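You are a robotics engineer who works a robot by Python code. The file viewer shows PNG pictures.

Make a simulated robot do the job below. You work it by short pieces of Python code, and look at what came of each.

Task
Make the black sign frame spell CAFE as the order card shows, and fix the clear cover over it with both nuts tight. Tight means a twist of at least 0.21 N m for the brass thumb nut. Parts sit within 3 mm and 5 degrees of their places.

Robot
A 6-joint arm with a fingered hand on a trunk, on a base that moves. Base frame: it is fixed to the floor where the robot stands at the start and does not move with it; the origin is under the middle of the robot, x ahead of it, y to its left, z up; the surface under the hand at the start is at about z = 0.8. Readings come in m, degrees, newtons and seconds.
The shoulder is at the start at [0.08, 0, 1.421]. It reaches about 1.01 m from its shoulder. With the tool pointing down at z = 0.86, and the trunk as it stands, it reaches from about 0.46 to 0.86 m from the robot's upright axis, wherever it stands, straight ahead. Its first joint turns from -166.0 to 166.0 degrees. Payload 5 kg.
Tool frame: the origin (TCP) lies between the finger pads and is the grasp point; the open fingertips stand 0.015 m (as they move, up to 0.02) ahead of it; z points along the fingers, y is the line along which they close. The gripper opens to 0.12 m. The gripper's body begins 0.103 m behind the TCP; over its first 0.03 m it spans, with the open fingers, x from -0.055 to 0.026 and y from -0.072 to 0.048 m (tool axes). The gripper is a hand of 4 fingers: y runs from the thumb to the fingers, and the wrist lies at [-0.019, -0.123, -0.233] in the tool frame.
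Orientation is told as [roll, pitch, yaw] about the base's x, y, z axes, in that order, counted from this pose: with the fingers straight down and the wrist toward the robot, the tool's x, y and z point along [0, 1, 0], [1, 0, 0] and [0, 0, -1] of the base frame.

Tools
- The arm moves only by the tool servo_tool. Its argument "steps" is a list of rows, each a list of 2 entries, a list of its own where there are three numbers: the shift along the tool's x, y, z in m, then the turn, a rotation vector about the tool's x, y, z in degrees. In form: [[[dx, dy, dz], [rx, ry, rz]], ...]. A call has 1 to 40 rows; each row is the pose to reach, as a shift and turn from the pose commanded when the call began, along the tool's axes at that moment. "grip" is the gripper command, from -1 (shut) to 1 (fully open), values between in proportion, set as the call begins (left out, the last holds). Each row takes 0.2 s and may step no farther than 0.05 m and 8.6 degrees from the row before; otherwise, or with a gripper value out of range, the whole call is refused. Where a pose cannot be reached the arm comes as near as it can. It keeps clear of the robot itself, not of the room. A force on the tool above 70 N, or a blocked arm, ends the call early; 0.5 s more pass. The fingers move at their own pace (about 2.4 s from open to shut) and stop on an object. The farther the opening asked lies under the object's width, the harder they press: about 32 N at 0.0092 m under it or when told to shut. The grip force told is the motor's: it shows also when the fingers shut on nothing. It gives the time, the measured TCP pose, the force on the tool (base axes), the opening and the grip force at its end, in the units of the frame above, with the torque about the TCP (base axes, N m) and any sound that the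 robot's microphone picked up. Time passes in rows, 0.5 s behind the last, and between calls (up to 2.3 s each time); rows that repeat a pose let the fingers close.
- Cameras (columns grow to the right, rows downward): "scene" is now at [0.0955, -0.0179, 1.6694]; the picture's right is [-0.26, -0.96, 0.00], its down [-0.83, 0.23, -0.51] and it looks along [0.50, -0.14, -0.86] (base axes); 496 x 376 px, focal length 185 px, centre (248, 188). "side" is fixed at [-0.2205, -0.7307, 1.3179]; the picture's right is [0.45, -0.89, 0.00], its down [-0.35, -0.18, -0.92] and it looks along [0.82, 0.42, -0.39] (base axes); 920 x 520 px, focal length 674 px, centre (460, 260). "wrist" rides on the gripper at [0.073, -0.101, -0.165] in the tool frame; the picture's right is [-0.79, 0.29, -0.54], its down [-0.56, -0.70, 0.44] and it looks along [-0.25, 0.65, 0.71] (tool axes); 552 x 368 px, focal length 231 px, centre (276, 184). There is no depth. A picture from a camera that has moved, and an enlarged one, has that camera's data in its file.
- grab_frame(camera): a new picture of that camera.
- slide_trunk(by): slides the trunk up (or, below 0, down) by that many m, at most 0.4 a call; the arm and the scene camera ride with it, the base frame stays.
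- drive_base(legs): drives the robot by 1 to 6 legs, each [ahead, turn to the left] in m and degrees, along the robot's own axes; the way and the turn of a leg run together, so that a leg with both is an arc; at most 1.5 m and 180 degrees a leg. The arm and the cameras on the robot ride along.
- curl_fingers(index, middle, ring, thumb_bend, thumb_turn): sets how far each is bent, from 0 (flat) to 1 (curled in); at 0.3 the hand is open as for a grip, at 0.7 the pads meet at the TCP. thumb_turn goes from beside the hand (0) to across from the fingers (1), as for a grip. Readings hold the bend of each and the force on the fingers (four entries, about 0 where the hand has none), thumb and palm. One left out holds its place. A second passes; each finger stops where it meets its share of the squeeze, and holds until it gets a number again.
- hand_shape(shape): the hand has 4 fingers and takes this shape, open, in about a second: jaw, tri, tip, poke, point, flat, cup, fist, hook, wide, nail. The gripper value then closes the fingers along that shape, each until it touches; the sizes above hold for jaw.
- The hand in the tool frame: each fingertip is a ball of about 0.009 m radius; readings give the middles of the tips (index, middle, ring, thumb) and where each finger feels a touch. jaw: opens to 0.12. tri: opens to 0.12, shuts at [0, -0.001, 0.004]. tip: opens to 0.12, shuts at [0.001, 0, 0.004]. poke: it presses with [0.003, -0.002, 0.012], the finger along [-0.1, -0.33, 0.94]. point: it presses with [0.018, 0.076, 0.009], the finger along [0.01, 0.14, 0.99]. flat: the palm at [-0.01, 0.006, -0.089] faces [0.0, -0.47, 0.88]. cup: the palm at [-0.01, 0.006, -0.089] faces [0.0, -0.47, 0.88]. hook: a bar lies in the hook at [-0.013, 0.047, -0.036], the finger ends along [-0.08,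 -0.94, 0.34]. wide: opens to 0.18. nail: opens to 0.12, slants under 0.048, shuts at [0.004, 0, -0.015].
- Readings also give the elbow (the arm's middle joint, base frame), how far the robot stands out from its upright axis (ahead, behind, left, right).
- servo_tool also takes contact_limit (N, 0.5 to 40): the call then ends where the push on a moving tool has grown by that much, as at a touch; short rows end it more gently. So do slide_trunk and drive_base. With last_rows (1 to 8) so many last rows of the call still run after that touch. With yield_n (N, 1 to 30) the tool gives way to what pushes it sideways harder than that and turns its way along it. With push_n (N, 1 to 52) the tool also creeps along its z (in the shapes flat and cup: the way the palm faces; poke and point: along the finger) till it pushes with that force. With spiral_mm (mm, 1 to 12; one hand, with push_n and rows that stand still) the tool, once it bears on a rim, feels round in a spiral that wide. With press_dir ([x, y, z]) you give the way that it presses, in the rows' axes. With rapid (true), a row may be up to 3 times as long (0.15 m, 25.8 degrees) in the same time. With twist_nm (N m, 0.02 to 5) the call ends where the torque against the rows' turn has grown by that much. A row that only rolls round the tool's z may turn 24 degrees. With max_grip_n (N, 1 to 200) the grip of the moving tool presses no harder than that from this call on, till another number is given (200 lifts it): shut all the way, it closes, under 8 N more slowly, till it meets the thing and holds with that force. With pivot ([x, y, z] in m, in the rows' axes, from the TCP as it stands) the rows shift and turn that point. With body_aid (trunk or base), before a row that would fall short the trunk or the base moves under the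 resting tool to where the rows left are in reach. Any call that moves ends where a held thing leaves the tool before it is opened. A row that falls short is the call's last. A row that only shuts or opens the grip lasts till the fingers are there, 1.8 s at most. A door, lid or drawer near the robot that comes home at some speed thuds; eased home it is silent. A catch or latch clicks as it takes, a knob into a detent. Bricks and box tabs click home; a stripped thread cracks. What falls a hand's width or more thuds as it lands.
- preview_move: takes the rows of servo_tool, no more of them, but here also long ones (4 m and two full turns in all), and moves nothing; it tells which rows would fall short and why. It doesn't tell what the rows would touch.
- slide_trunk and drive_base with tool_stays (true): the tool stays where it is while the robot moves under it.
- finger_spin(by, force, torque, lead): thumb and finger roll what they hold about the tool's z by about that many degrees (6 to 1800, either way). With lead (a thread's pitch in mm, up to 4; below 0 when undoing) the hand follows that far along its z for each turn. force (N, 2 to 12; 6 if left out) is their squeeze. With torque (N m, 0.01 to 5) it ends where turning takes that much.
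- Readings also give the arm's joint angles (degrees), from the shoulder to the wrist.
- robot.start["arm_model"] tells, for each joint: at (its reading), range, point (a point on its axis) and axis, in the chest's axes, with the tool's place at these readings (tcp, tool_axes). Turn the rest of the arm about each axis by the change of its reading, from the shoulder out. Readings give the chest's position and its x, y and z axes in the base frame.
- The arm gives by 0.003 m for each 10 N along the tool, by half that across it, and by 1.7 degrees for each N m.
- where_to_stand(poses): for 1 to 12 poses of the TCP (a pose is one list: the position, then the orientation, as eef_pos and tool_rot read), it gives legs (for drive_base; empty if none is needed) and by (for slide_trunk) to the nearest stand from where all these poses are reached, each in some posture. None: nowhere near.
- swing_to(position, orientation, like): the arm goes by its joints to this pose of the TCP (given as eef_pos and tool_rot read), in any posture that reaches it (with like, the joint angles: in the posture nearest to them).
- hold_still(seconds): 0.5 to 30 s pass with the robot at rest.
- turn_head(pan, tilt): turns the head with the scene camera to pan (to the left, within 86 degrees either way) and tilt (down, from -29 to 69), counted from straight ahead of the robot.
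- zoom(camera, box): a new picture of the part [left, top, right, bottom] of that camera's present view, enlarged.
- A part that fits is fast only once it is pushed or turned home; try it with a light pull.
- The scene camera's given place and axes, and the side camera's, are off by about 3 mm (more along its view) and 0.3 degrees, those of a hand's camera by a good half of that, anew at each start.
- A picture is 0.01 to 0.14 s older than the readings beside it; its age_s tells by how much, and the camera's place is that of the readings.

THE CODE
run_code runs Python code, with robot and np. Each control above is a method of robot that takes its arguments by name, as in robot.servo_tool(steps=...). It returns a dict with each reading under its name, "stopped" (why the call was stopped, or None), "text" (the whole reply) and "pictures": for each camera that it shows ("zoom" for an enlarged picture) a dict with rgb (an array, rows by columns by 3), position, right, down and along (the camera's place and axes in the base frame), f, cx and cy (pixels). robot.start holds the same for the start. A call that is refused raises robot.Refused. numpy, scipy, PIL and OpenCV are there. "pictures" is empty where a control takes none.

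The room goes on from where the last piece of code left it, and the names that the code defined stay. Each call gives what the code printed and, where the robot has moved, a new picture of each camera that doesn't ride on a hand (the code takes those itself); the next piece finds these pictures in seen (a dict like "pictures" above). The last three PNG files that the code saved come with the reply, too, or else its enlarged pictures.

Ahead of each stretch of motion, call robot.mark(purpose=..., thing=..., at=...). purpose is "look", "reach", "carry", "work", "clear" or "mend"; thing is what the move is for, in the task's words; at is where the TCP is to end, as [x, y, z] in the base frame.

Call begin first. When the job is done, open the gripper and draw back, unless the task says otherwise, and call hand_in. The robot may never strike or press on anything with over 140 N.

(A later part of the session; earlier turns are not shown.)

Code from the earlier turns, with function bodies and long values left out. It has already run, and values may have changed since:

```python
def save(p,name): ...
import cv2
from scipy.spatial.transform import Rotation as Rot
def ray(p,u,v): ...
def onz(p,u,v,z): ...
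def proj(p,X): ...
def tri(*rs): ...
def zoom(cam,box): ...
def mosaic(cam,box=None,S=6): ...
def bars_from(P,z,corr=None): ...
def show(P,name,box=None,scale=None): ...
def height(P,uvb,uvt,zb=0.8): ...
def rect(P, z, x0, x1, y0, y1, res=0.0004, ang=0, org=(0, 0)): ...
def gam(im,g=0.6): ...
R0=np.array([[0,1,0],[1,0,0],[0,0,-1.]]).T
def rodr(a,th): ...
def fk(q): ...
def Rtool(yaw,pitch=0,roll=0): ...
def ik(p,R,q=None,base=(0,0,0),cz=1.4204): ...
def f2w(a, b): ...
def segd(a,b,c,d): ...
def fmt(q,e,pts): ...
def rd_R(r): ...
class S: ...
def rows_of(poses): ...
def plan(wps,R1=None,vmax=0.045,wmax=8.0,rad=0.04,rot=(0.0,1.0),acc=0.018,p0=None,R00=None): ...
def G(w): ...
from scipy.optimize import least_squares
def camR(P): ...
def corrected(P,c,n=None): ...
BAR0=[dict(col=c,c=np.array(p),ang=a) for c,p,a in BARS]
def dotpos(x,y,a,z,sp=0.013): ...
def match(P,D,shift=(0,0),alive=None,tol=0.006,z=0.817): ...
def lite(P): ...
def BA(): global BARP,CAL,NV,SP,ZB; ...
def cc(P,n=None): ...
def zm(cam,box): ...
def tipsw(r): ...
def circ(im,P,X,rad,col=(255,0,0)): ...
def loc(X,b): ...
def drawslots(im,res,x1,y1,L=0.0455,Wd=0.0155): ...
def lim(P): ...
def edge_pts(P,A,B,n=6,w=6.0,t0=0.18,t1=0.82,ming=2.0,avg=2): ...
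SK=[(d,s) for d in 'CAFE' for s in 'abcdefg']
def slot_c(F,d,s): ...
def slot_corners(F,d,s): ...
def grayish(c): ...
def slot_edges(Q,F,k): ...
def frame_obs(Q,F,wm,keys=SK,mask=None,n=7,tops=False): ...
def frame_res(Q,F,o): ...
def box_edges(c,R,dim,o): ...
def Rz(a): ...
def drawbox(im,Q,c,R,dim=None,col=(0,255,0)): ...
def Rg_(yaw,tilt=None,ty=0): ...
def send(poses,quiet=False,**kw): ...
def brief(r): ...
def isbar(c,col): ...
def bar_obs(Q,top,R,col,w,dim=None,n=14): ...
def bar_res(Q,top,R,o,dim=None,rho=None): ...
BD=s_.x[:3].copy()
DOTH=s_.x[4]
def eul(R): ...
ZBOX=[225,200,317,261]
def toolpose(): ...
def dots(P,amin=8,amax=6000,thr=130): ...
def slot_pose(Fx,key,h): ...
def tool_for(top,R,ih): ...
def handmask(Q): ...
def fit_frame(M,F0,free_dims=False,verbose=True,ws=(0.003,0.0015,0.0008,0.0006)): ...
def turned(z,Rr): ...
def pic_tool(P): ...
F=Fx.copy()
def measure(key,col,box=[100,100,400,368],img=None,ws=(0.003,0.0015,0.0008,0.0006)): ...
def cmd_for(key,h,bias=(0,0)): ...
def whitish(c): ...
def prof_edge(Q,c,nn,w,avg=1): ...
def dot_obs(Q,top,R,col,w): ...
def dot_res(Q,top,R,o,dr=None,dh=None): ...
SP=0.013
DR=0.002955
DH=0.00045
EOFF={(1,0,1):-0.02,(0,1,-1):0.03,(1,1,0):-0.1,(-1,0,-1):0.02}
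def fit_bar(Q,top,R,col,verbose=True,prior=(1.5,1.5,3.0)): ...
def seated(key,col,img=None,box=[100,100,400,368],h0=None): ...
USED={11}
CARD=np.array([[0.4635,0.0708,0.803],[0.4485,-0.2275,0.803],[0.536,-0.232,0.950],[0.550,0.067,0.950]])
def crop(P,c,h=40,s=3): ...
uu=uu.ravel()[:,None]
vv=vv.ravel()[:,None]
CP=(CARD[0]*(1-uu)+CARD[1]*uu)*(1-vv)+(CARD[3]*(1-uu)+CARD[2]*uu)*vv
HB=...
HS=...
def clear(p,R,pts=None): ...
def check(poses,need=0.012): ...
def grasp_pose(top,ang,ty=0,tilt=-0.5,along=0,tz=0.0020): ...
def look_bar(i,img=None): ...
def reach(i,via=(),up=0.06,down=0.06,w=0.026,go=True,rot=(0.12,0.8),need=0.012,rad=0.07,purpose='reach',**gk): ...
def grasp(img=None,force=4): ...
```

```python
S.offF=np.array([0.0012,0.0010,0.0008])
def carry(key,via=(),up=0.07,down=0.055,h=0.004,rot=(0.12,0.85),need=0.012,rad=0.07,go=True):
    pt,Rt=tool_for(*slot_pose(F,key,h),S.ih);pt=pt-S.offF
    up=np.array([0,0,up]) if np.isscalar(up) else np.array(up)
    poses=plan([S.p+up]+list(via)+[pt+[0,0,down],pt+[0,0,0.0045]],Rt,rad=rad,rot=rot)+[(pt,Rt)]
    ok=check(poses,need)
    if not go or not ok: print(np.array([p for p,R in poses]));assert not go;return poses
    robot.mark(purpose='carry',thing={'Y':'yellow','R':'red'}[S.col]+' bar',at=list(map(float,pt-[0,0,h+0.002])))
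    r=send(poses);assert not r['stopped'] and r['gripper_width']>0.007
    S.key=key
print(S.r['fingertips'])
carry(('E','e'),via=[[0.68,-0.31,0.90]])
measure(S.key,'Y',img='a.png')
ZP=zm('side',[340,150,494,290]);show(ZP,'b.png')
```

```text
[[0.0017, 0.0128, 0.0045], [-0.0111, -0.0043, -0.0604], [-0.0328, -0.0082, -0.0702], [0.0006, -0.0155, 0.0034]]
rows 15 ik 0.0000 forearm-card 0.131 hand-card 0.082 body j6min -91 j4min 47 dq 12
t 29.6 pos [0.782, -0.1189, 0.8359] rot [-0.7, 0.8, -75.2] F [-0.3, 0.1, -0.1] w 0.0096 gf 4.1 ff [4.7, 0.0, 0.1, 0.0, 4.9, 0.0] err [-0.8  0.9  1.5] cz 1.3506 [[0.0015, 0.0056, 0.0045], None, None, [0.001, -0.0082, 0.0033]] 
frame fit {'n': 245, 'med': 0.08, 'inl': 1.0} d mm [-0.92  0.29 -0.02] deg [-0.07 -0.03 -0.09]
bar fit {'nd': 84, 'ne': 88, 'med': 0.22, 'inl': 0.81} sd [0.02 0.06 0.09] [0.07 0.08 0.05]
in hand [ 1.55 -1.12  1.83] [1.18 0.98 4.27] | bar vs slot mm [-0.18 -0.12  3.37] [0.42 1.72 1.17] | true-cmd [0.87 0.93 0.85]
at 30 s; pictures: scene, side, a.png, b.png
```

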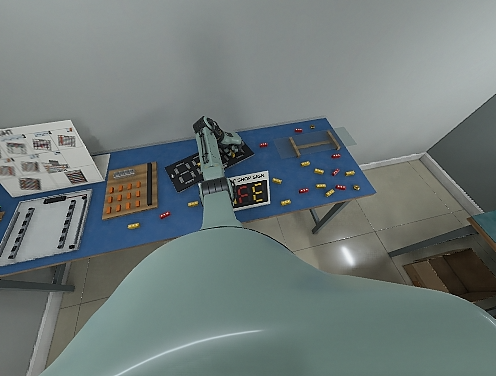

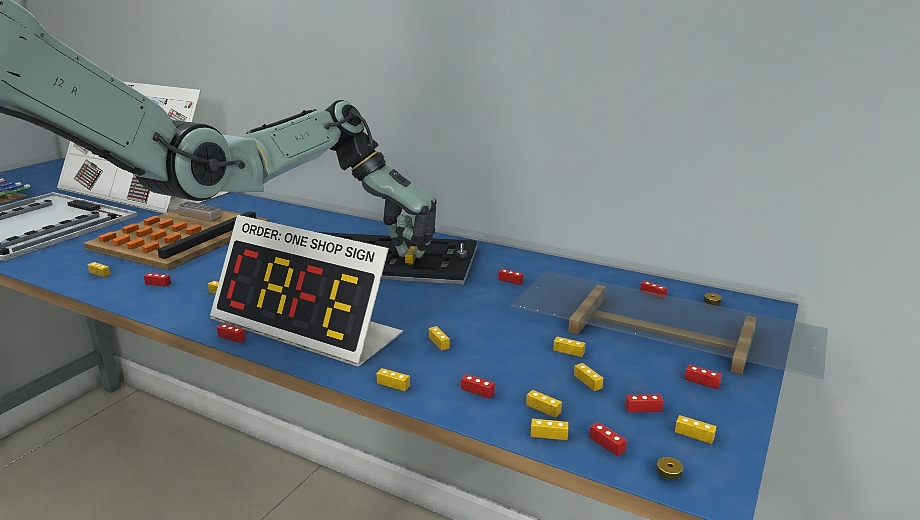

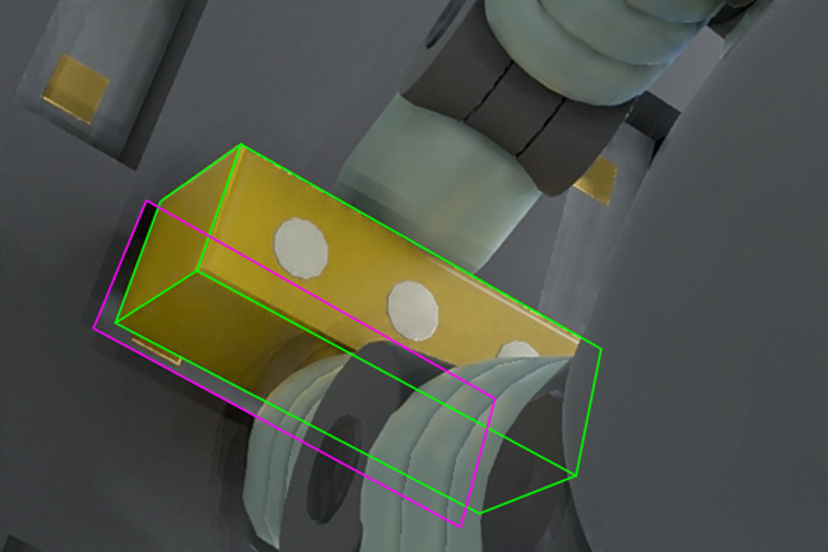

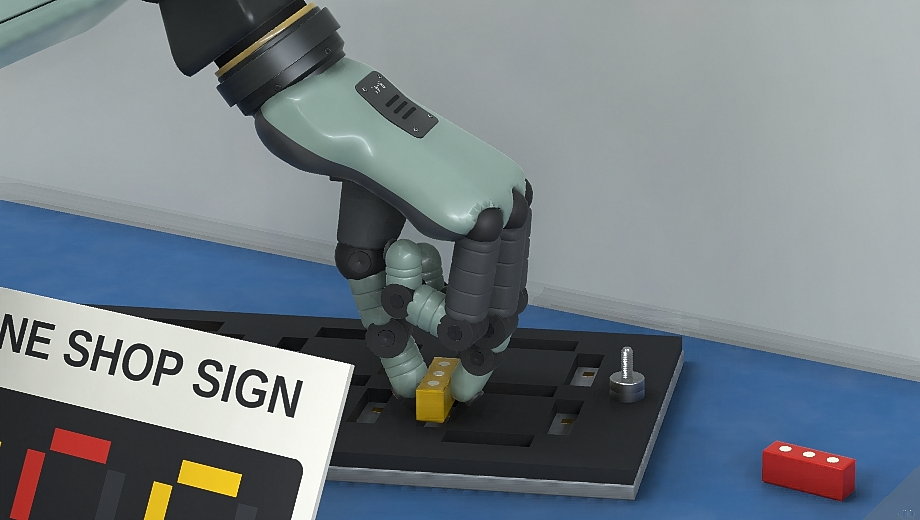

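```python
zs=zm('side',[335,215,489,302]);Qs=cc(zs,NV[1])
Fs=F.copy()
for wm in (0.002,0.0012,0.0008):
    o=frame_obs(Qs,Fs,wm,keys=[k for k in SK if k[0] in 'FE'],tops=True)
    def rs(x):
        G_=Fs.copy();G_[[0,1,3]]=x;return np.r_[frame_res(Qs,G_,o),(x-F[[0,1,3]])/0.0005]
    s_=least_squares(rs,Fs[[0,1,3]],x_scale=1e-3,loss='cauchy',f_scale=0.4);Fs[[0,1,3]]=s_.x
print(len(o),(Fs-F)[[0,1,3]]*1e3,np.median(abs(s_.fun)))
td,Rd=slot_pose(Fs,S.key,0)
top0=td+Rd@S.m['e'];R00=Rd@slot_pose(S.m['Fx'],S.key,0)[1].T@S.m['Rb']
EO=EOFF;EOFF={}
top,Rb,ob=fit_bar(Qs,top0,R00,'Y');EOFF=EO
print(np.round(Rd.T@(top-Rb[:,2]*BD[2]-(td-[0,0,BD[2]]))*1e3,2),eul(Rd.T@Rb))
im=gam(zs['rgb'],0.75).copy();c=proj(Qs,top)
def ov(Q,c,h,s,fn):
    Q2=dict(Q);Q2['f']=Q['f']*s;Q2['cx']=(Q['cx']-c[0]+h)*s;Q2['cy']=(Q['cy']-c[1]+h)*s
    Mx=np.array([[s,0,s*(h-c[0]+0.5)-0.5],[0,s,s*(h-c[1]+0.5)-0.5]]);im=cv2.warpAffine(gam(Q['rgb'],0.7),Mx,(2*h*s,2*h*s),flags=cv2.INTER_CUBIC);fn(im,Q2);return im
def fn(im,Q2):
    drawbox(im,Q2,top-Rb[:,2]*BD[2]/2,Rb);drawbox(im,Q2,top0-R00[:,2]*BD[2]/2,R00,col=(255,0,0))
    cv2.polylines(im,[np.round((proj(Q2,slot_corners(Fs,*S.key))-0.5)*16).astype(np.int32)],True,(255,0,255),1,cv2.LINE_AA,4)
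show(ov(Qs,c+[0,25],90,6,fn),'a.png')
show(S.m['z'],'b.png',box=[60,80,400,290],scale=4)
```

```text
102 [-0.0005 -0.4456  0.1772] 0.1574775597003453
bar fit {'nd': 107, 'ne': 94, 'med': 0.14, 'inl': 0.99} sd [1.01 0.62 0.49] [0.06 0.11 0.05]
[ 0.38 -2.19  4.13] [0.35 1.41 0.56]
at 30 s; pictures: a.png, b.png
```

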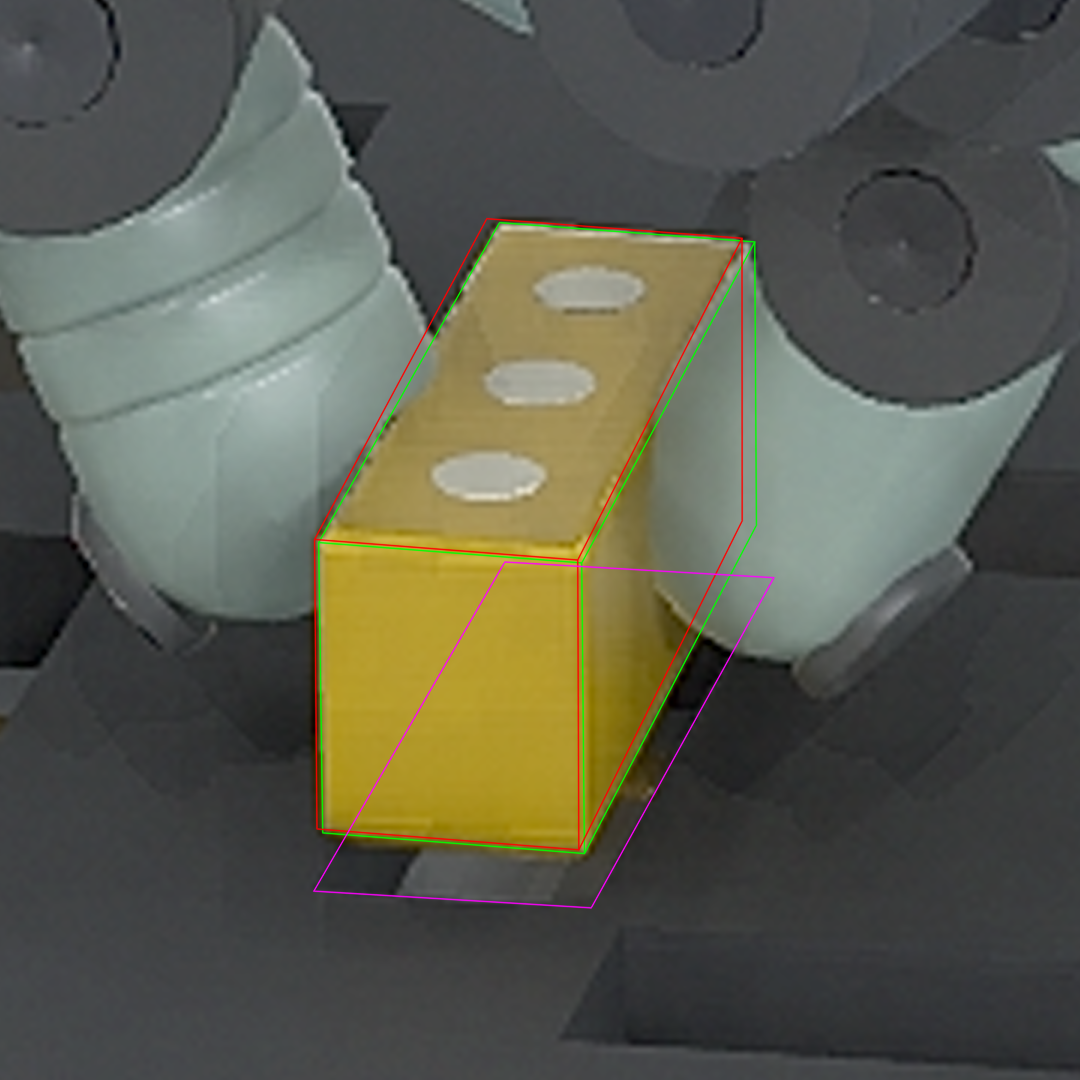

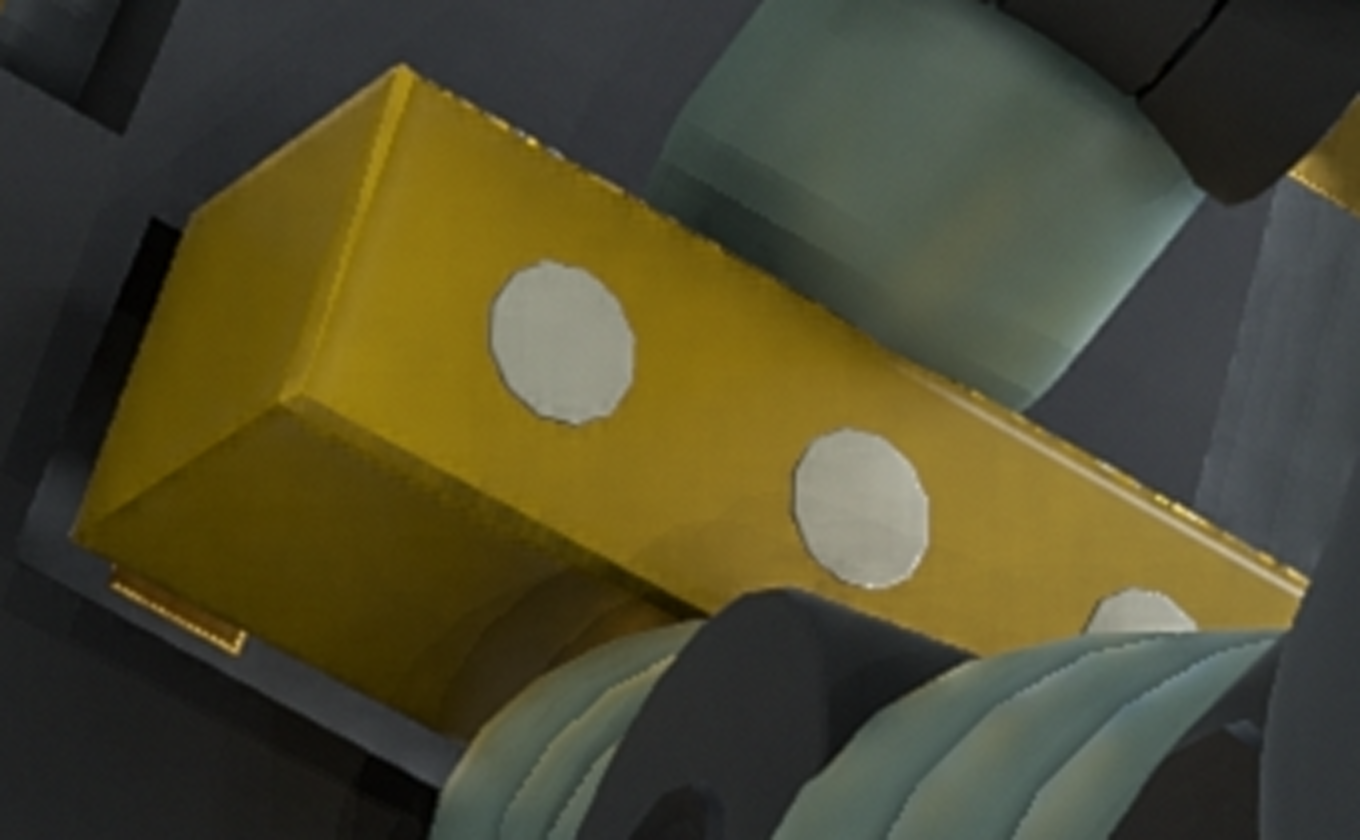

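```python
Qz=S.m['Qz'];Fx=S.m['Fx']
tdw,Rdw=slot_pose(Fx,S.key,0);tds,Rds=slot_pose(Fs,S.key,0)
def ekey(m): return tuple(map(int,np.where(abs(m[:3])>0.999,m[:3],0)))
ow=bar_obs(Qz,S.m['top'],S.m['Rb'],'Y',3,n=20);odw=dot_obs(Qz,S.m['top'],S.m['Rb'],'Y',3)
os_=bar_obs(Qs,top,Rb,'Y',2.5,n=14);ods=dot_obs(Qs,top,Rb,'Y',2.5)
def parts(x):
    Rl=Rot.from_rotvec(x[3:6]).as_matrix()
    tw,Rw=tdw+Rdw@x[:3],Rdw@Rl;ts,Rs=tds+Rds@(x[:3]+x[6:9]),Rds@Rl
    return dot_res(Qz,tw,Rw,odw,DR,DH),bar_res(Qz,tw,Rw,ow),dot_res(Qs,ts,Rs,ods,DR,DH),bar_res(Qs,ts,Rs,os_)
for wts in ((1,1,1,1),(1,0.3,2,0.3),(1,1,0,0),(1,0.1,0,0)):
    s_=least_squares(lambda x:np.concatenate([w*p for w,p in zip(wts,parts(x))]+[x[6:]/0.0003]),np.r_[S.m['e'],0,0,0,0,0,0],x_scale=[1e-3]*3+[0.02]*3+[1e-3]*3,loss='cauchy',f_scale=0.5)
    x=s_.x;a,b,c_,d_=parts(x);Rl=Rot.from_rotvec(x[3:6]).as_matrix()
    print(wts,np.round((x[:3]+[0,0,BD[2]]-Rl[:,2]*BD[2])*1e3,2),np.round(np.degrees(x[3:6]),2),np.round(x[6:]*1e3,2))
    print('  wrist dots',[(k,np.round(np.linalg.lstsq(np.c_[odw[odw[:,0]==k,5:7],np.ones((odw[:,0]==k).sum())],a[odw[:,0]==k],rcond=None)[0],2)) for k in (-1,0,1)])
    print('  wrist edges',{k:np.round(np.polyfit([m[:3][np.array(k)==0][0] for m in ow if ekey(m)==k],[v for m,v in zip(ow,b) if ekey(m)==k],1),2) for k in set(map(ekey,ow))})
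    print('  side dots',[(k,np.round(np.linalg.lstsq(np.c_[ods[ods[:,0]==k,5:7],np.ones((ods[:,0]==k).sum())],c_[ods[:,0]==k],rcond=None)[0],2)) for k in (-1,0,1)])
```

```text
(1, 1, 1, 1) [-0.25 -0.06  3.59] [0.23 1.56 0.92] [ 0.08 -0.03 -0.37]
  wrist dots [(-1, array([-0.86,  0.03,  0.37])), (0, array([-0.27, -0.09,  0.38])), (1, array([ 0.  , -0.06,  0.41]))]
  wrist edges {(1, 0, 1): array([0.62, 0.21]), (0, 1, -1): array([-0.13,  0.05]), (1, 1, 0): array([-0.27, -0.34]), (-1, 0, -1): array([-0.2 ,  0.11])}
  side dots [(-1, array([-0.02,  0.09, -0.13])), (0, array([ 0.  , -0.13, -0.03])), (1, array([0.02, 0.07, 0.21]))]
(1, 0.3, 2, 0.3) [-0.22 -0.2   3.36] [0.2  1.93 0.9 ] [-0.   -0.03 -0.09]
  wrist dots [(-1, array([-0.9 ,  0.03,  0.32])), (0, array([-0.18, -0.08,  0.32])), (1, array([0.19, 0.01, 0.35]))]
  wrist edges {(1, 0, 1): array([0.62, 0.  ]), (0, 1, -1): array([-0.04, -0.33]), (1, 1, 0): array([-0.07, -0.83]), (-1, 0, -1): array([-0.21,  0.48])}
  side dots [(-1, array([ 0.05,  0.09, -0.13])), (0, array([ 0.08, -0.1 , -0.03])), (1, array([0.11, 0.11, 0.21]))]
(1, 1, 0, 0) [-0.24 -0.04  3.61] [0.29 1.47 1.07] [0. 0. 0.]
  wrist dots [(-1, array([-0.79, -0.13,  0.36])), (0, array([-0.23, -0.05,  0.38])), (1, array([0.01, 0.16, 0.42]))]
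  wrist edges {(1, 0, 1): array([0.36, 0.24]), (0, 1, -1): array([-0.03,  0.08]), (1, 1, 0): array([-0.36, -0.37]), (-1, 0, -1): array([0.11, 0.  ])}
  side dots [(-1, array([-0.22, -1.09, -0.13])), (0, array([-0.31, -1.34, -0.03])), (1, array([-0.4 , -1.18,  0.21]))]
(1, 0.1, 0, 0) [-0.46 -0.44  3.29] [-0.36  2.91  0.64] [0. 0. 0.]
  wrist dots [(-1, array([-0.47,  0.35,  0.38])), (0, array([ 0.04, -0.01,  0.26])), (1, array([0.12, 0.03, 0.27]))]
  wrist edges {(1, 0, 1): array([ 0.4 , -0.47]), (0, 1, -1): array([ 0.03, -1.26]), (1, 1, 0): array([ 0.84, -1.97]), (-1, 0, -1): array([-0.12,  1.8 ])}
  side dots [(-1, array([ 0.01, -0.25, -0.16])), (0, array([ 0.23, -0.06, -0.06])), (1, array([0.43, 0.54, 0.18]))]
at 30 s; pictures: none, as the robot has not moved
```

```python
def set_rel(e,rv):
    m=S.m;td,Rd=slot_pose(m['Fx'],S.key,0);Rb=Rd@Rot.from_rotvec(rv,degrees=True).as_matrix()
    top=td-[0,0,BD[2]]+Rd@np.array(e)*1e-3+Rb[:,2]*BD[2];S.ih=(m['tR'].T@(top-m['tp']),m['tR'].T@Rb)
set_rel([-0.23,-0.12,3.5],[0.22,1.6,0.9])
def insert(depth=0.002,bias=(0,0),lim_=2.0):
    h0=S.m['e'][2];hs=[h for h in (0.002,0.0007) if h<h0-0.0003]+[-0.0007,-depth]
    if len(hs)==2: hs=[h0]+hs
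    r=send([cmd_for(S.key,h,bias) for h in hs],contact_limit=lim_)
    return r
r=insert();print(r['fingertips'])
def peek(img=None):
    """how deep the held bar stands, from the hand's pose over the frame"""
    M=mosaic('wrist',[100,100,400,368],S=3);Q,Fx,Rr,o,rr=fit_frame(M,F,verbose=False);z=zm('wrist',ZBOX);Qz=turned(z,Rr)
    tp,tR=pic_tool(z);piv=np.array(S.r['eef_pos']);tp=piv+Rr@(tp-piv);tR=Rr@tR
    top,Rb=tp+tR@S.ih[0],tR@S.ih[1];td,Rd=slot_pose(Fx,S.key,0)
    e=Rd.T@(top-Rb[:,2]*BD[2]-(td-[0,0,BD[2]]))
    D=[d for d in dots(Qz,amin=60,amax=9000) if d[2]==S.col];U=proj(Qz,np.array([top+Rb@[0,k*SP,DH] for k in (-1,0,1)]))
    sl=[np.round(d[:2]-U[np.linalg.norm(U-d[:2],axis=1).argmin()],1) for d in D if np.linalg.norm(U-d[:2],axis=1).min()<40]
    tc=tp-(Fx[[0,1,3]]-F[[0,1,3]])-S.p;S.offF=tc.copy()
    print('if not slipped: bar vs slot mm',np.round(e*1e3,2),eul(Rd.T@Rb),'dot slip px',sl,'true-cmd',np.round(tc*1e3,2))
    if img:
        im=gam(z['rgb'],0.75).copy();drawbox(im,Qz,top-Rb[:,2]*BD[2]/2,Rb)
        C=proj(Qz,slot_corners(Fx,*S.key));cv2.polylines(im,[np.round((C-0.5)*16).astype(np.int32)],True,(255,0,255),1,cv2.LINE_AA,4);show(im,img,scale=1.5)
    return e,sl
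peek('a.png');show(zm('side',[375,225,452,270]),'b.png')
```

```text
STOP: stopped in row 4: the force on the tool changed by as much as was asked; the commanded pose now lies on the row's line, as far along as the tool got
t 31.1 pos [0.7839, -0.1206, 0.8315] rot [-1.0, -0.8, -76.2] F [-0.4, 0.7, 1.1] w 0.0095 gf 3.9 ff [5.4, 0.0, 0.0, 0.0, 5.0, 0.0] err [ 1.1 -1.2  0. ] cz 1.3505 [[0.0023, 0.0073, 0.0054], None, None, [0.0015, -0.0072, 0.0032]] 
[[0.0017, 0.0128, 0.0045], [-0.0114, -0.0039, -0.0654], [-0.0335, -0.0069, -0.0734], [0.0006, -0.0155, 0.0034]]
if not slipped: bar vs slot mm [ 0.22 -0.09 -0.55] [-0.15  0.07 -0.01] dot slip px [array([-2.9,  0.5]), array([-0.7, -1.2])] true-cmd [ 1.09  0.7  -0.23]
at 31 s; pictures: scene, side, a.png, b.png
```

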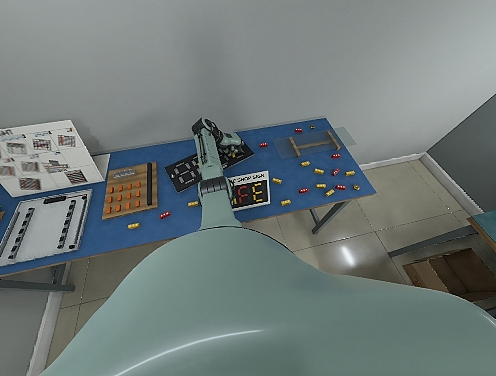

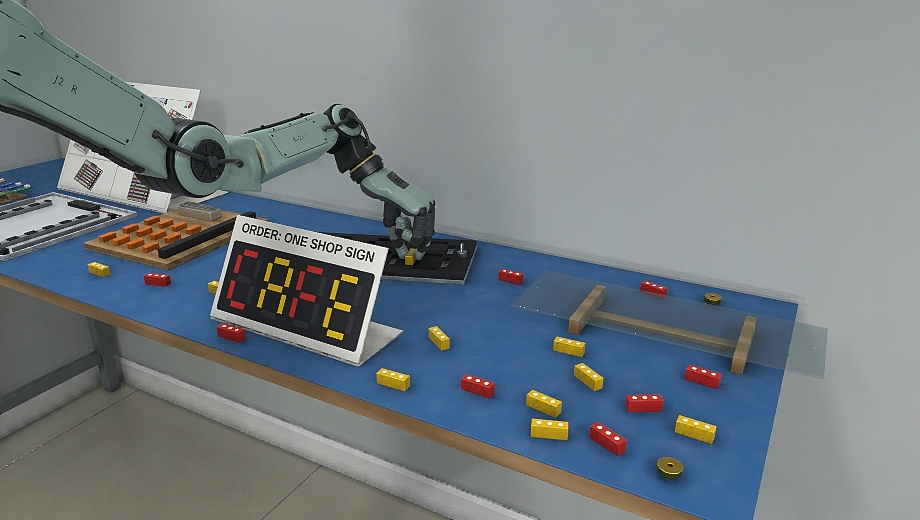

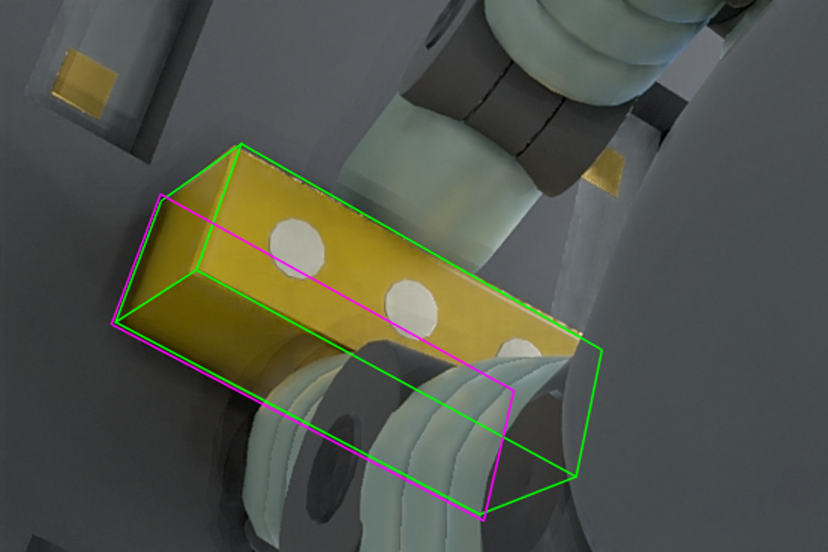

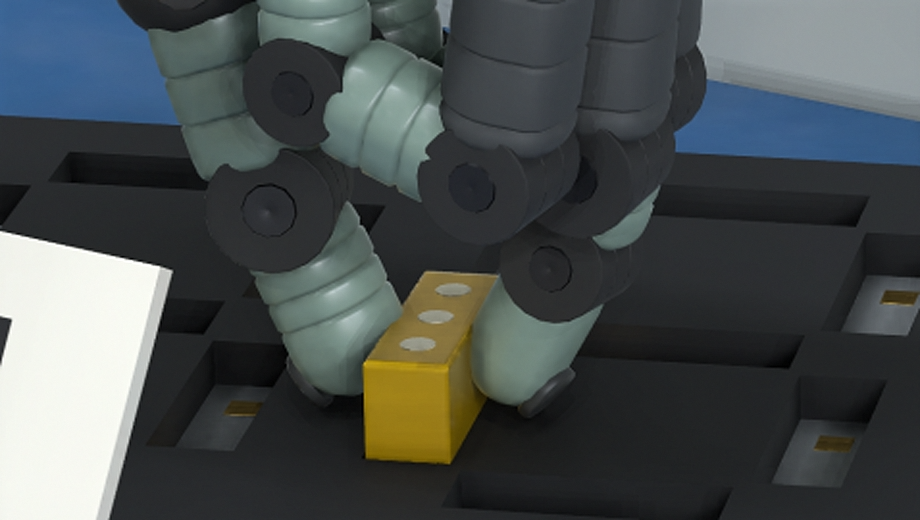

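```python
zs=zm('side',[335,215,489,302]);Qs=cc(zs,NV[1])
z=zm('wrist',ZBOX);M=mosaic('wrist',[100,100,400,368],S=3);Q,Fx,Rr,o,rr=fit_frame(M,F,verbose=False);Qz=turned(z,Rr)
tdw,Rdw=slot_pose(Fx,S.key,0);tds,Rds=slot_pose(Fs,S.key,0)
x=np.r_[0.0002,0,-0.0006,0,0,0,0,0,0]
for w in (6,3,2.5):
    Rl=Rot.from_rotvec(x[3:6]).as_matrix();tw,Rw=tdw+Rdw@x[:3],Rdw@Rl;ts,Rs=tds+Rds@(x[:3]+x[6:9]),Rds@Rl
    ow=bar_obs(Qz,tw,Rw,'Y',w,n=20);ow=ow[ow[:,2]>-0.9];odw=dot_obs(Qz,tw,Rw,'Y',w);os_=bar_obs(Qs,ts,Rs,'Y',w,n=14);os_=os_[os_[:,2]>-0.9];ods=dot_obs(Qs,ts,Rs,'Y',w)
    x=least_squares(lambda x:np.concatenate(list(parts(x))+[(x[6:]-np.array([0.08,-0.03,-0.37])*1e-3)/0.0001]),x,x_scale=[1e-3]*3+[0.02]*3+[1e-3]*3,loss='cauchy',f_scale=0.5).x
Rl=Rot.from_rotvec(x[3:6]).as_matrix();print(np.round(np.degrees(x[3:6]),2))
for sy in (-1,1): print('end',sy,np.round((x[:3]+[0,0,BD[2]]+Rl@[0,sy*0.022,-BD[2]])*1e3,2))
ts,Rs=tds+Rds@(x[:3]+x[6:9]),Rds@Rl
def fn(im,Q2):
    drawbox(im,Q2,ts-Rs[:,2]*BD[2]/2,Rs)
    cv2.polylines(im,[np.round((proj(Q2,slot_corners(Fs,*S.key))-0.5)*16).astype(np.int32)],True,(255,0,255),1,cv2.LINE_AA,4)
show(np.hstack([ov(Qs,proj(Qs,ts)+[0,25],70,5,fn),ov(Qs,proj(Qs,ts)+[0,25],70,5,lambda a,b:0)]),'a.png')
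show(gam(z['rgb']),'b.png',box=[60,80,400,290],scale=4)
```

```text
[-2.14  0.28  0.01]
end -1 [  0.1  -22.36   0.49]
end 1 [ 0.09 21.61 -1.15]
at 31 s; pictures: a.png, b.png
```

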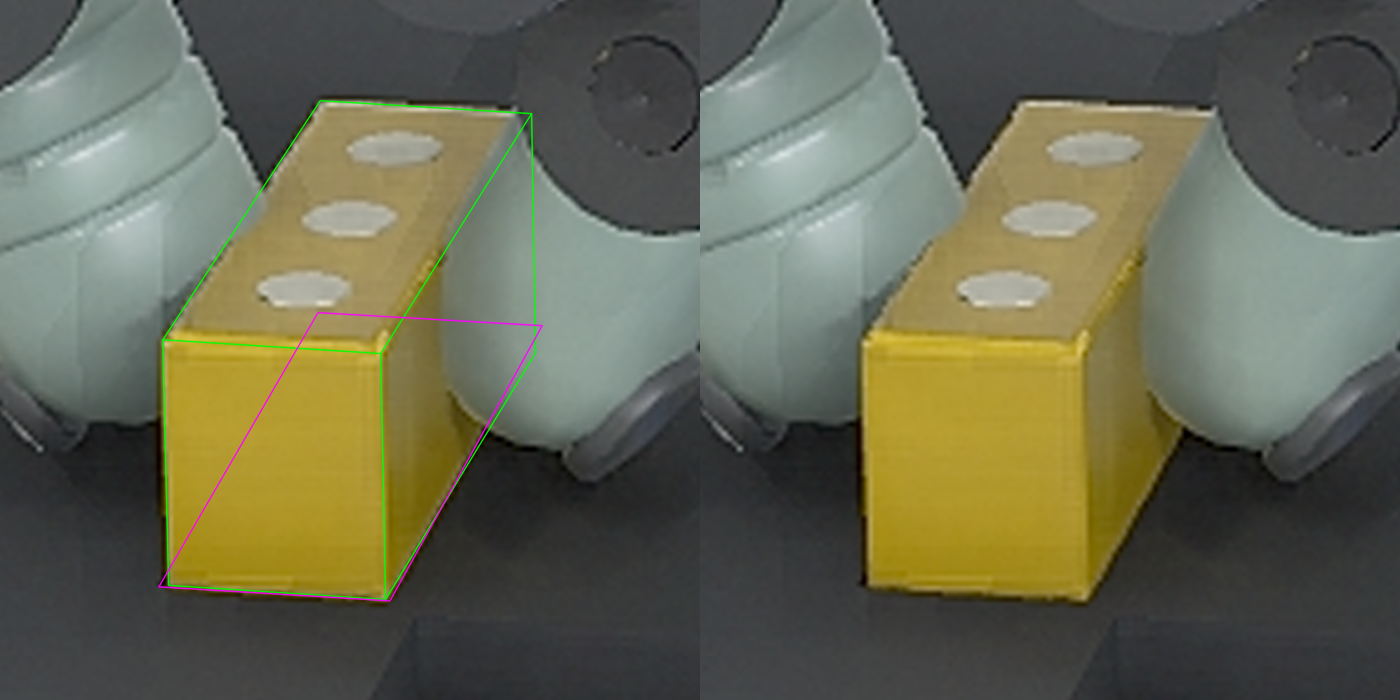

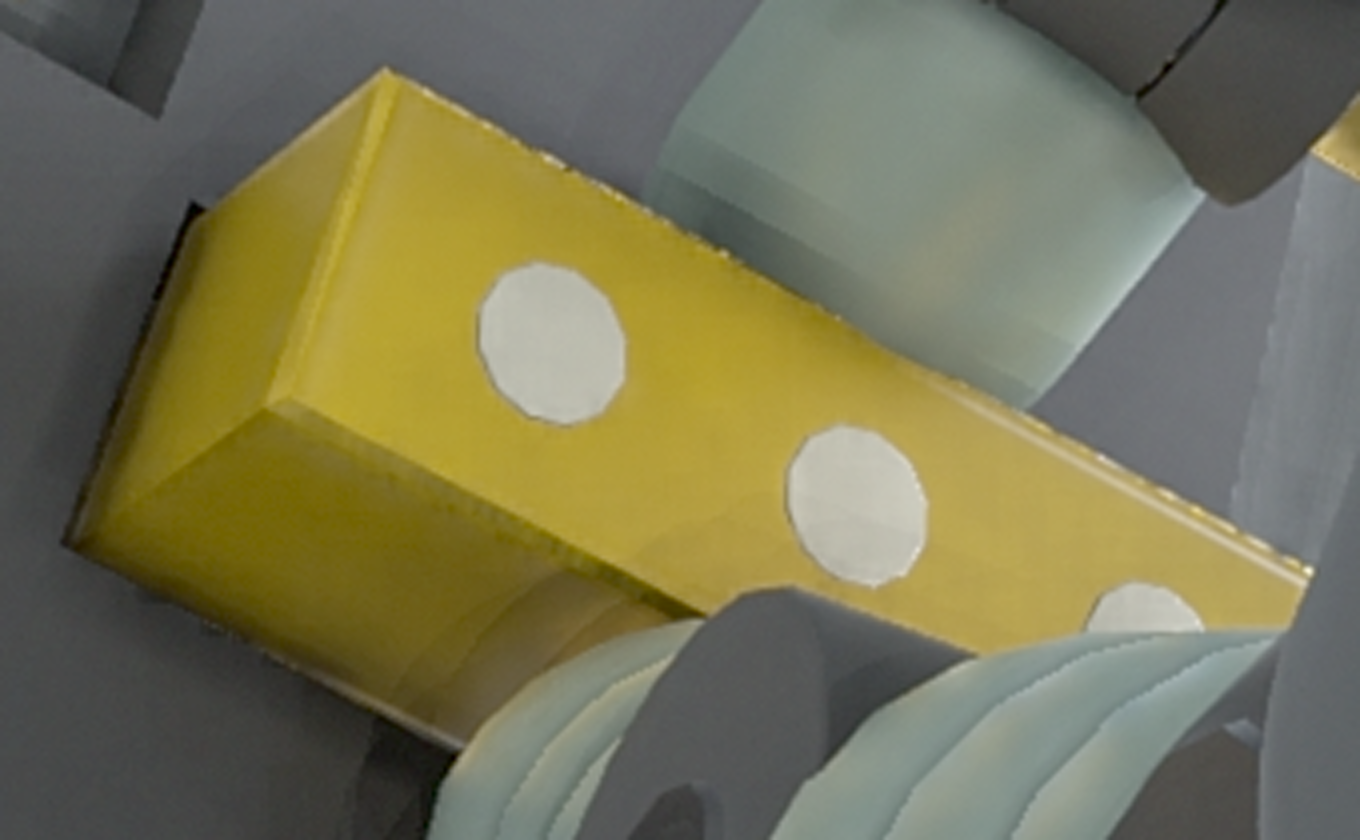

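```python
d=Rds@[0,0.0006,0]
robot.mark(purpose='mend',thing='yellow bar',at=list(map(float,S.p+d-[0,0,0.0015])))
p0=S.p+d
r=send([(p0+[0,0,0.0003],S.R),(p0-[0,0,0.0006],S.R),(p0-[0,0,0.0015],S.R)],contact_limit=2.5)
peek('a.png');show(zm('side',[375,225,452,270]),'b.png')
```

```text
t 31.8 pos [0.7839, -0.1206, 0.8314] rot [-0.9, -1.0, -76.2] F [0.8, -0.3, 1.7] w 0.0096 gf 4.0 ff [6.6, 0.1, 0.0, 0.0, 5.3, 0.1] err [ 0.5 -1.3  1.4] cz 1.3506 [[0.003, 0.008, 0.008], None, None, [0.0013, -0.0084, 0.0043]] 
if not slipped: bar vs slot mm [ 0.27 -0.06 -0.64] [-0.13  0.04 -0.01] dot slip px [] true-cmd [0.54 0.47 1.18]
at 32 s; pictures: scene, side, a.png, b.png
```

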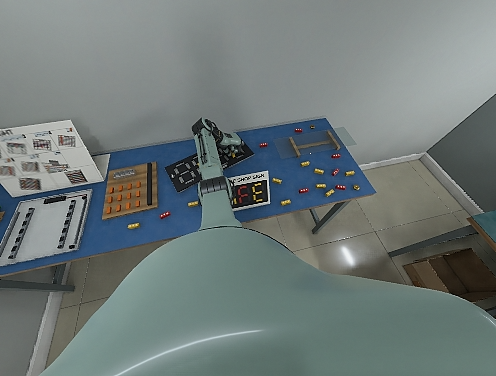

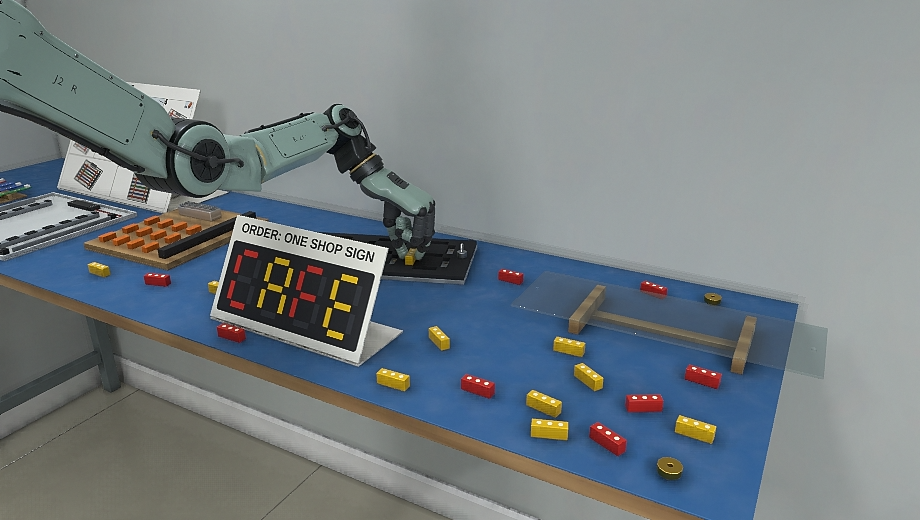

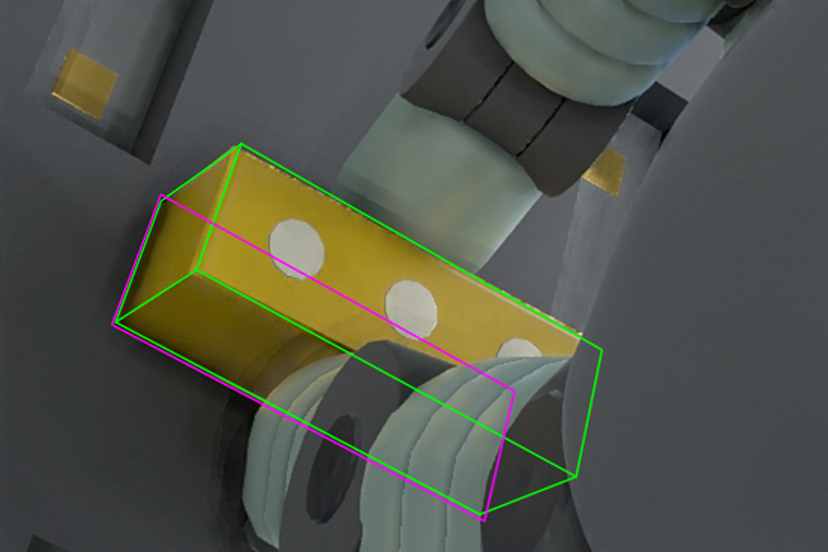

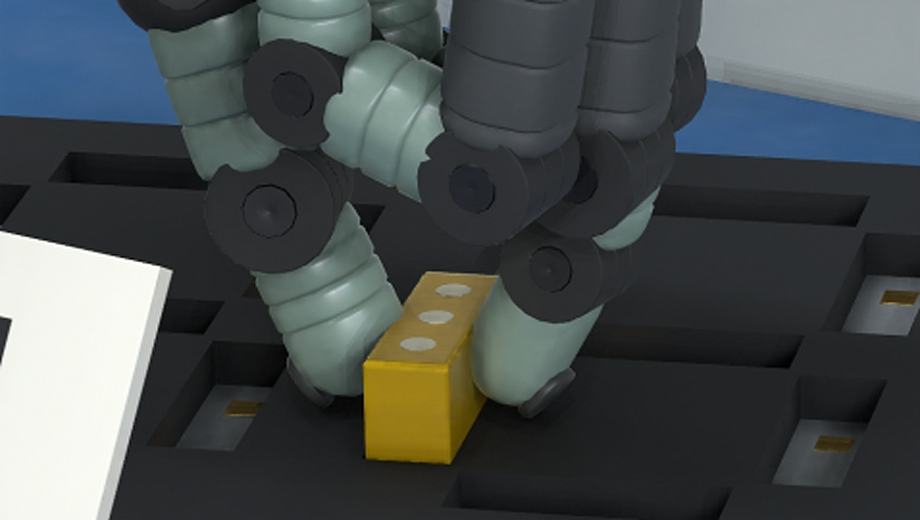

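```python
Rn=Rot.from_rotvec(Rds[:,0]*np.radians(1.5)).as_matrix()@S.R
p0=S.p+[0,0,0.0019]-Rds@[0,0.0003,0]
r=send([(p0,Rn)])
def joint(Fs_,verbose=True,nobottom=True,x0=None):
    global Qz,Qs,tdw,Rdw,tds,Rds,ow,odw,os_,ods
    zs=zm('side',[335,215,489,302]);Qs=cc(zs,NV[1])
    z=zm('wrist',ZBOX);M=mosaic('wrist',[100,100,400,368],S=3);Q,Fx,Rr,o,rr=fit_frame(M,F,verbose=False);Qz=turned(z,Rr)
    tdw,Rdw=slot_pose(Fx,S.key,0);tds,Rds=slot_pose(Fs_,S.key,0)
    x=np.zeros(9) if x0 is None else x0
    for w in (8,4,2.5):
        Rl=Rot.from_rotvec(x[3:6]).as_matrix();tw,Rw=tdw+Rdw@x[:3],Rdw@Rl;ts,Rs=tds+Rds@(x[:3]+x[6:9]),Rds@Rl
        ow=bar_obs(Qz,tw,Rw,S.col,w,n=20);odw=dot_obs(Qz,tw,Rw,S.col,w);os_=bar_obs(Qs,ts,Rs,S.col,min(w,5),n=14);ods=dot_obs(Qs,ts,Rs,S.col,min(w,4))
        if nobottom: ow=ow[ow[:,2]>-0.9];os_=os_[os_[:,2]>-0.9]
        x=least_squares(lambda x:np.concatenate(list(parts(x))+[(x[6:]-np.array([0.08,-0.03,-0.37])*1e-3)/0.0001]),x,x_scale=[1e-3]*3+[0.02]*3+[1e-3]*3,loss='cauchy',f_scale=0.5).x
    Rl=Rot.from_rotvec(x[3:6]).as_matrix();print(np.round(np.degrees(x[3:6]),2))
    for sy in (-1,1): print('end',sy,np.round((x[:3]+[0,0,BD[2]]+Rl@[0,sy*0.022,-BD[2]])*1e3,2))
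    show(zm('side',[375,225,452,270]),'b.png');show(gam(z['rgb']),'a.png',box=[60,80,400,290],scale=3)
    return x
x=joint(Fs)
```

```text
t 32.5 pos [0.7819, -0.1188, 0.8328] rot [0.7, -0.7, -76.4] F [0.1, -0.6, 0.6] w 0.0095 gf 4.2 ff [5.0, 0.0, 0.0, 0.0, 4.7, 0.0] err [-1.2  0.5  0.9] cz 1.3505 [[0.0015, 0.0058, 0.0044], None, None, [0.0012, -0.0075, 0.0036]] 
[1.9  0.3  0.04]
end -1 [ -0.81 -22.16  -0.51]
end 1 [-0.84 21.82  0.95]
at 32 s; pictures: scene, side, b.png, a.png
```

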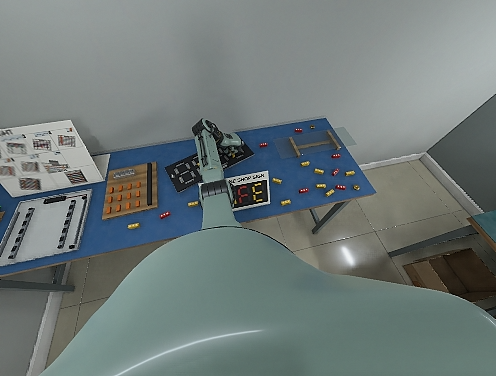

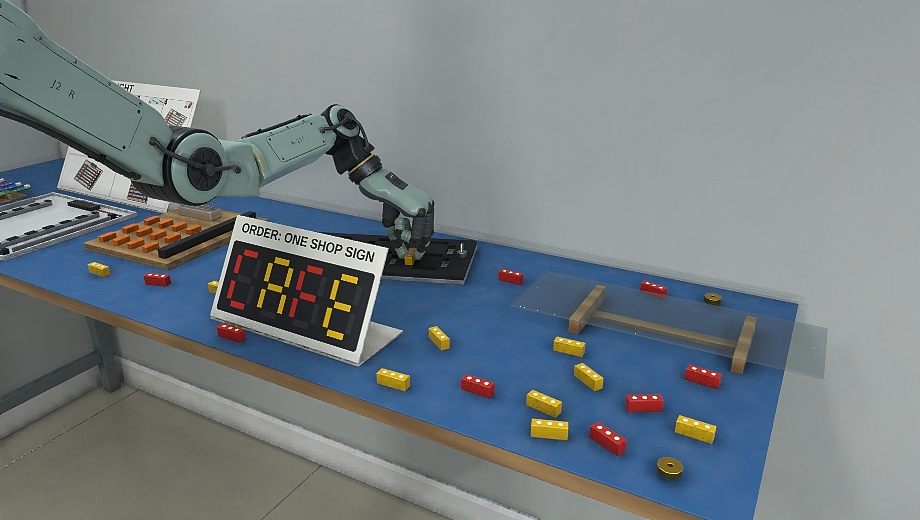

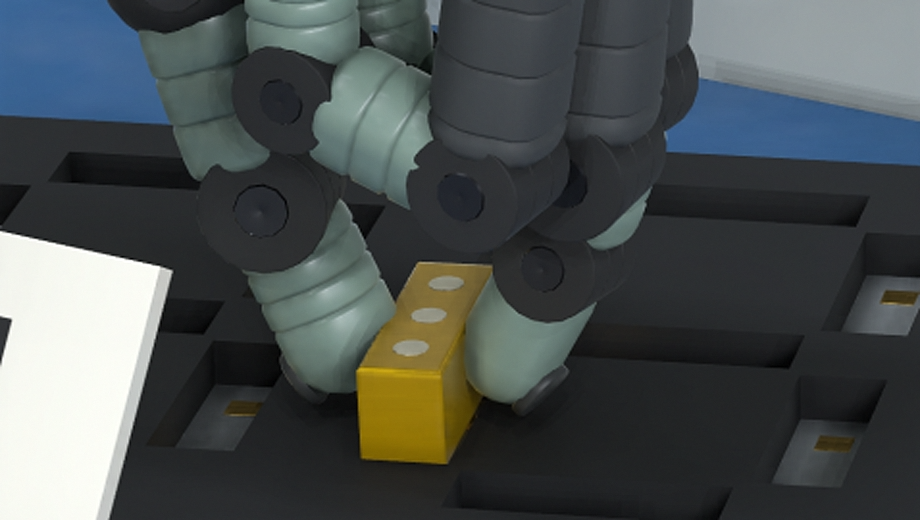

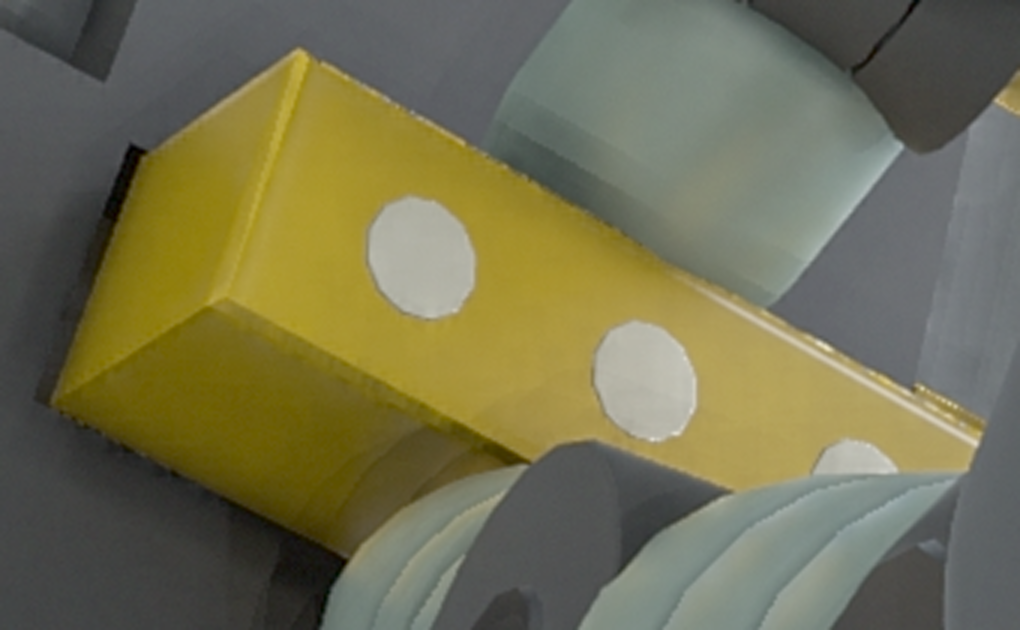

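```python
Rn=Rot.from_rotvec(Rds[:,0]*np.radians(-1.5)).as_matrix()@S.R
p0=S.p+Rds@[0.0001,0,0]
r=send([(p0+[0,0,0.0003],Rn),(p0-[0,0,0.0005],Rn)])
x=joint(Fs)
```

```text
t 33.1 pos [0.7838, -0.1188, 0.8319] rot [-1.0, -1.0, -76.5] F [-0.2, 0.7, 0.6] w 0.0092 gf 4.2 ff [4.5, 0.0, 0.0, 0.1, 4.8, 0.0] err [0.7 0.6 0.5] cz 1.3505 [[0.0017, 0.0062, 0.005], None, None, [0.0012, -0.0078, 0.0039]] 
[-0.58  0.42 -0.25]
end -1 [ -0.12 -22.09  -0.21]
end 1 [ 0.07 21.9  -0.65]
at 33 s; pictures: scene, side, b.png, a.png
```

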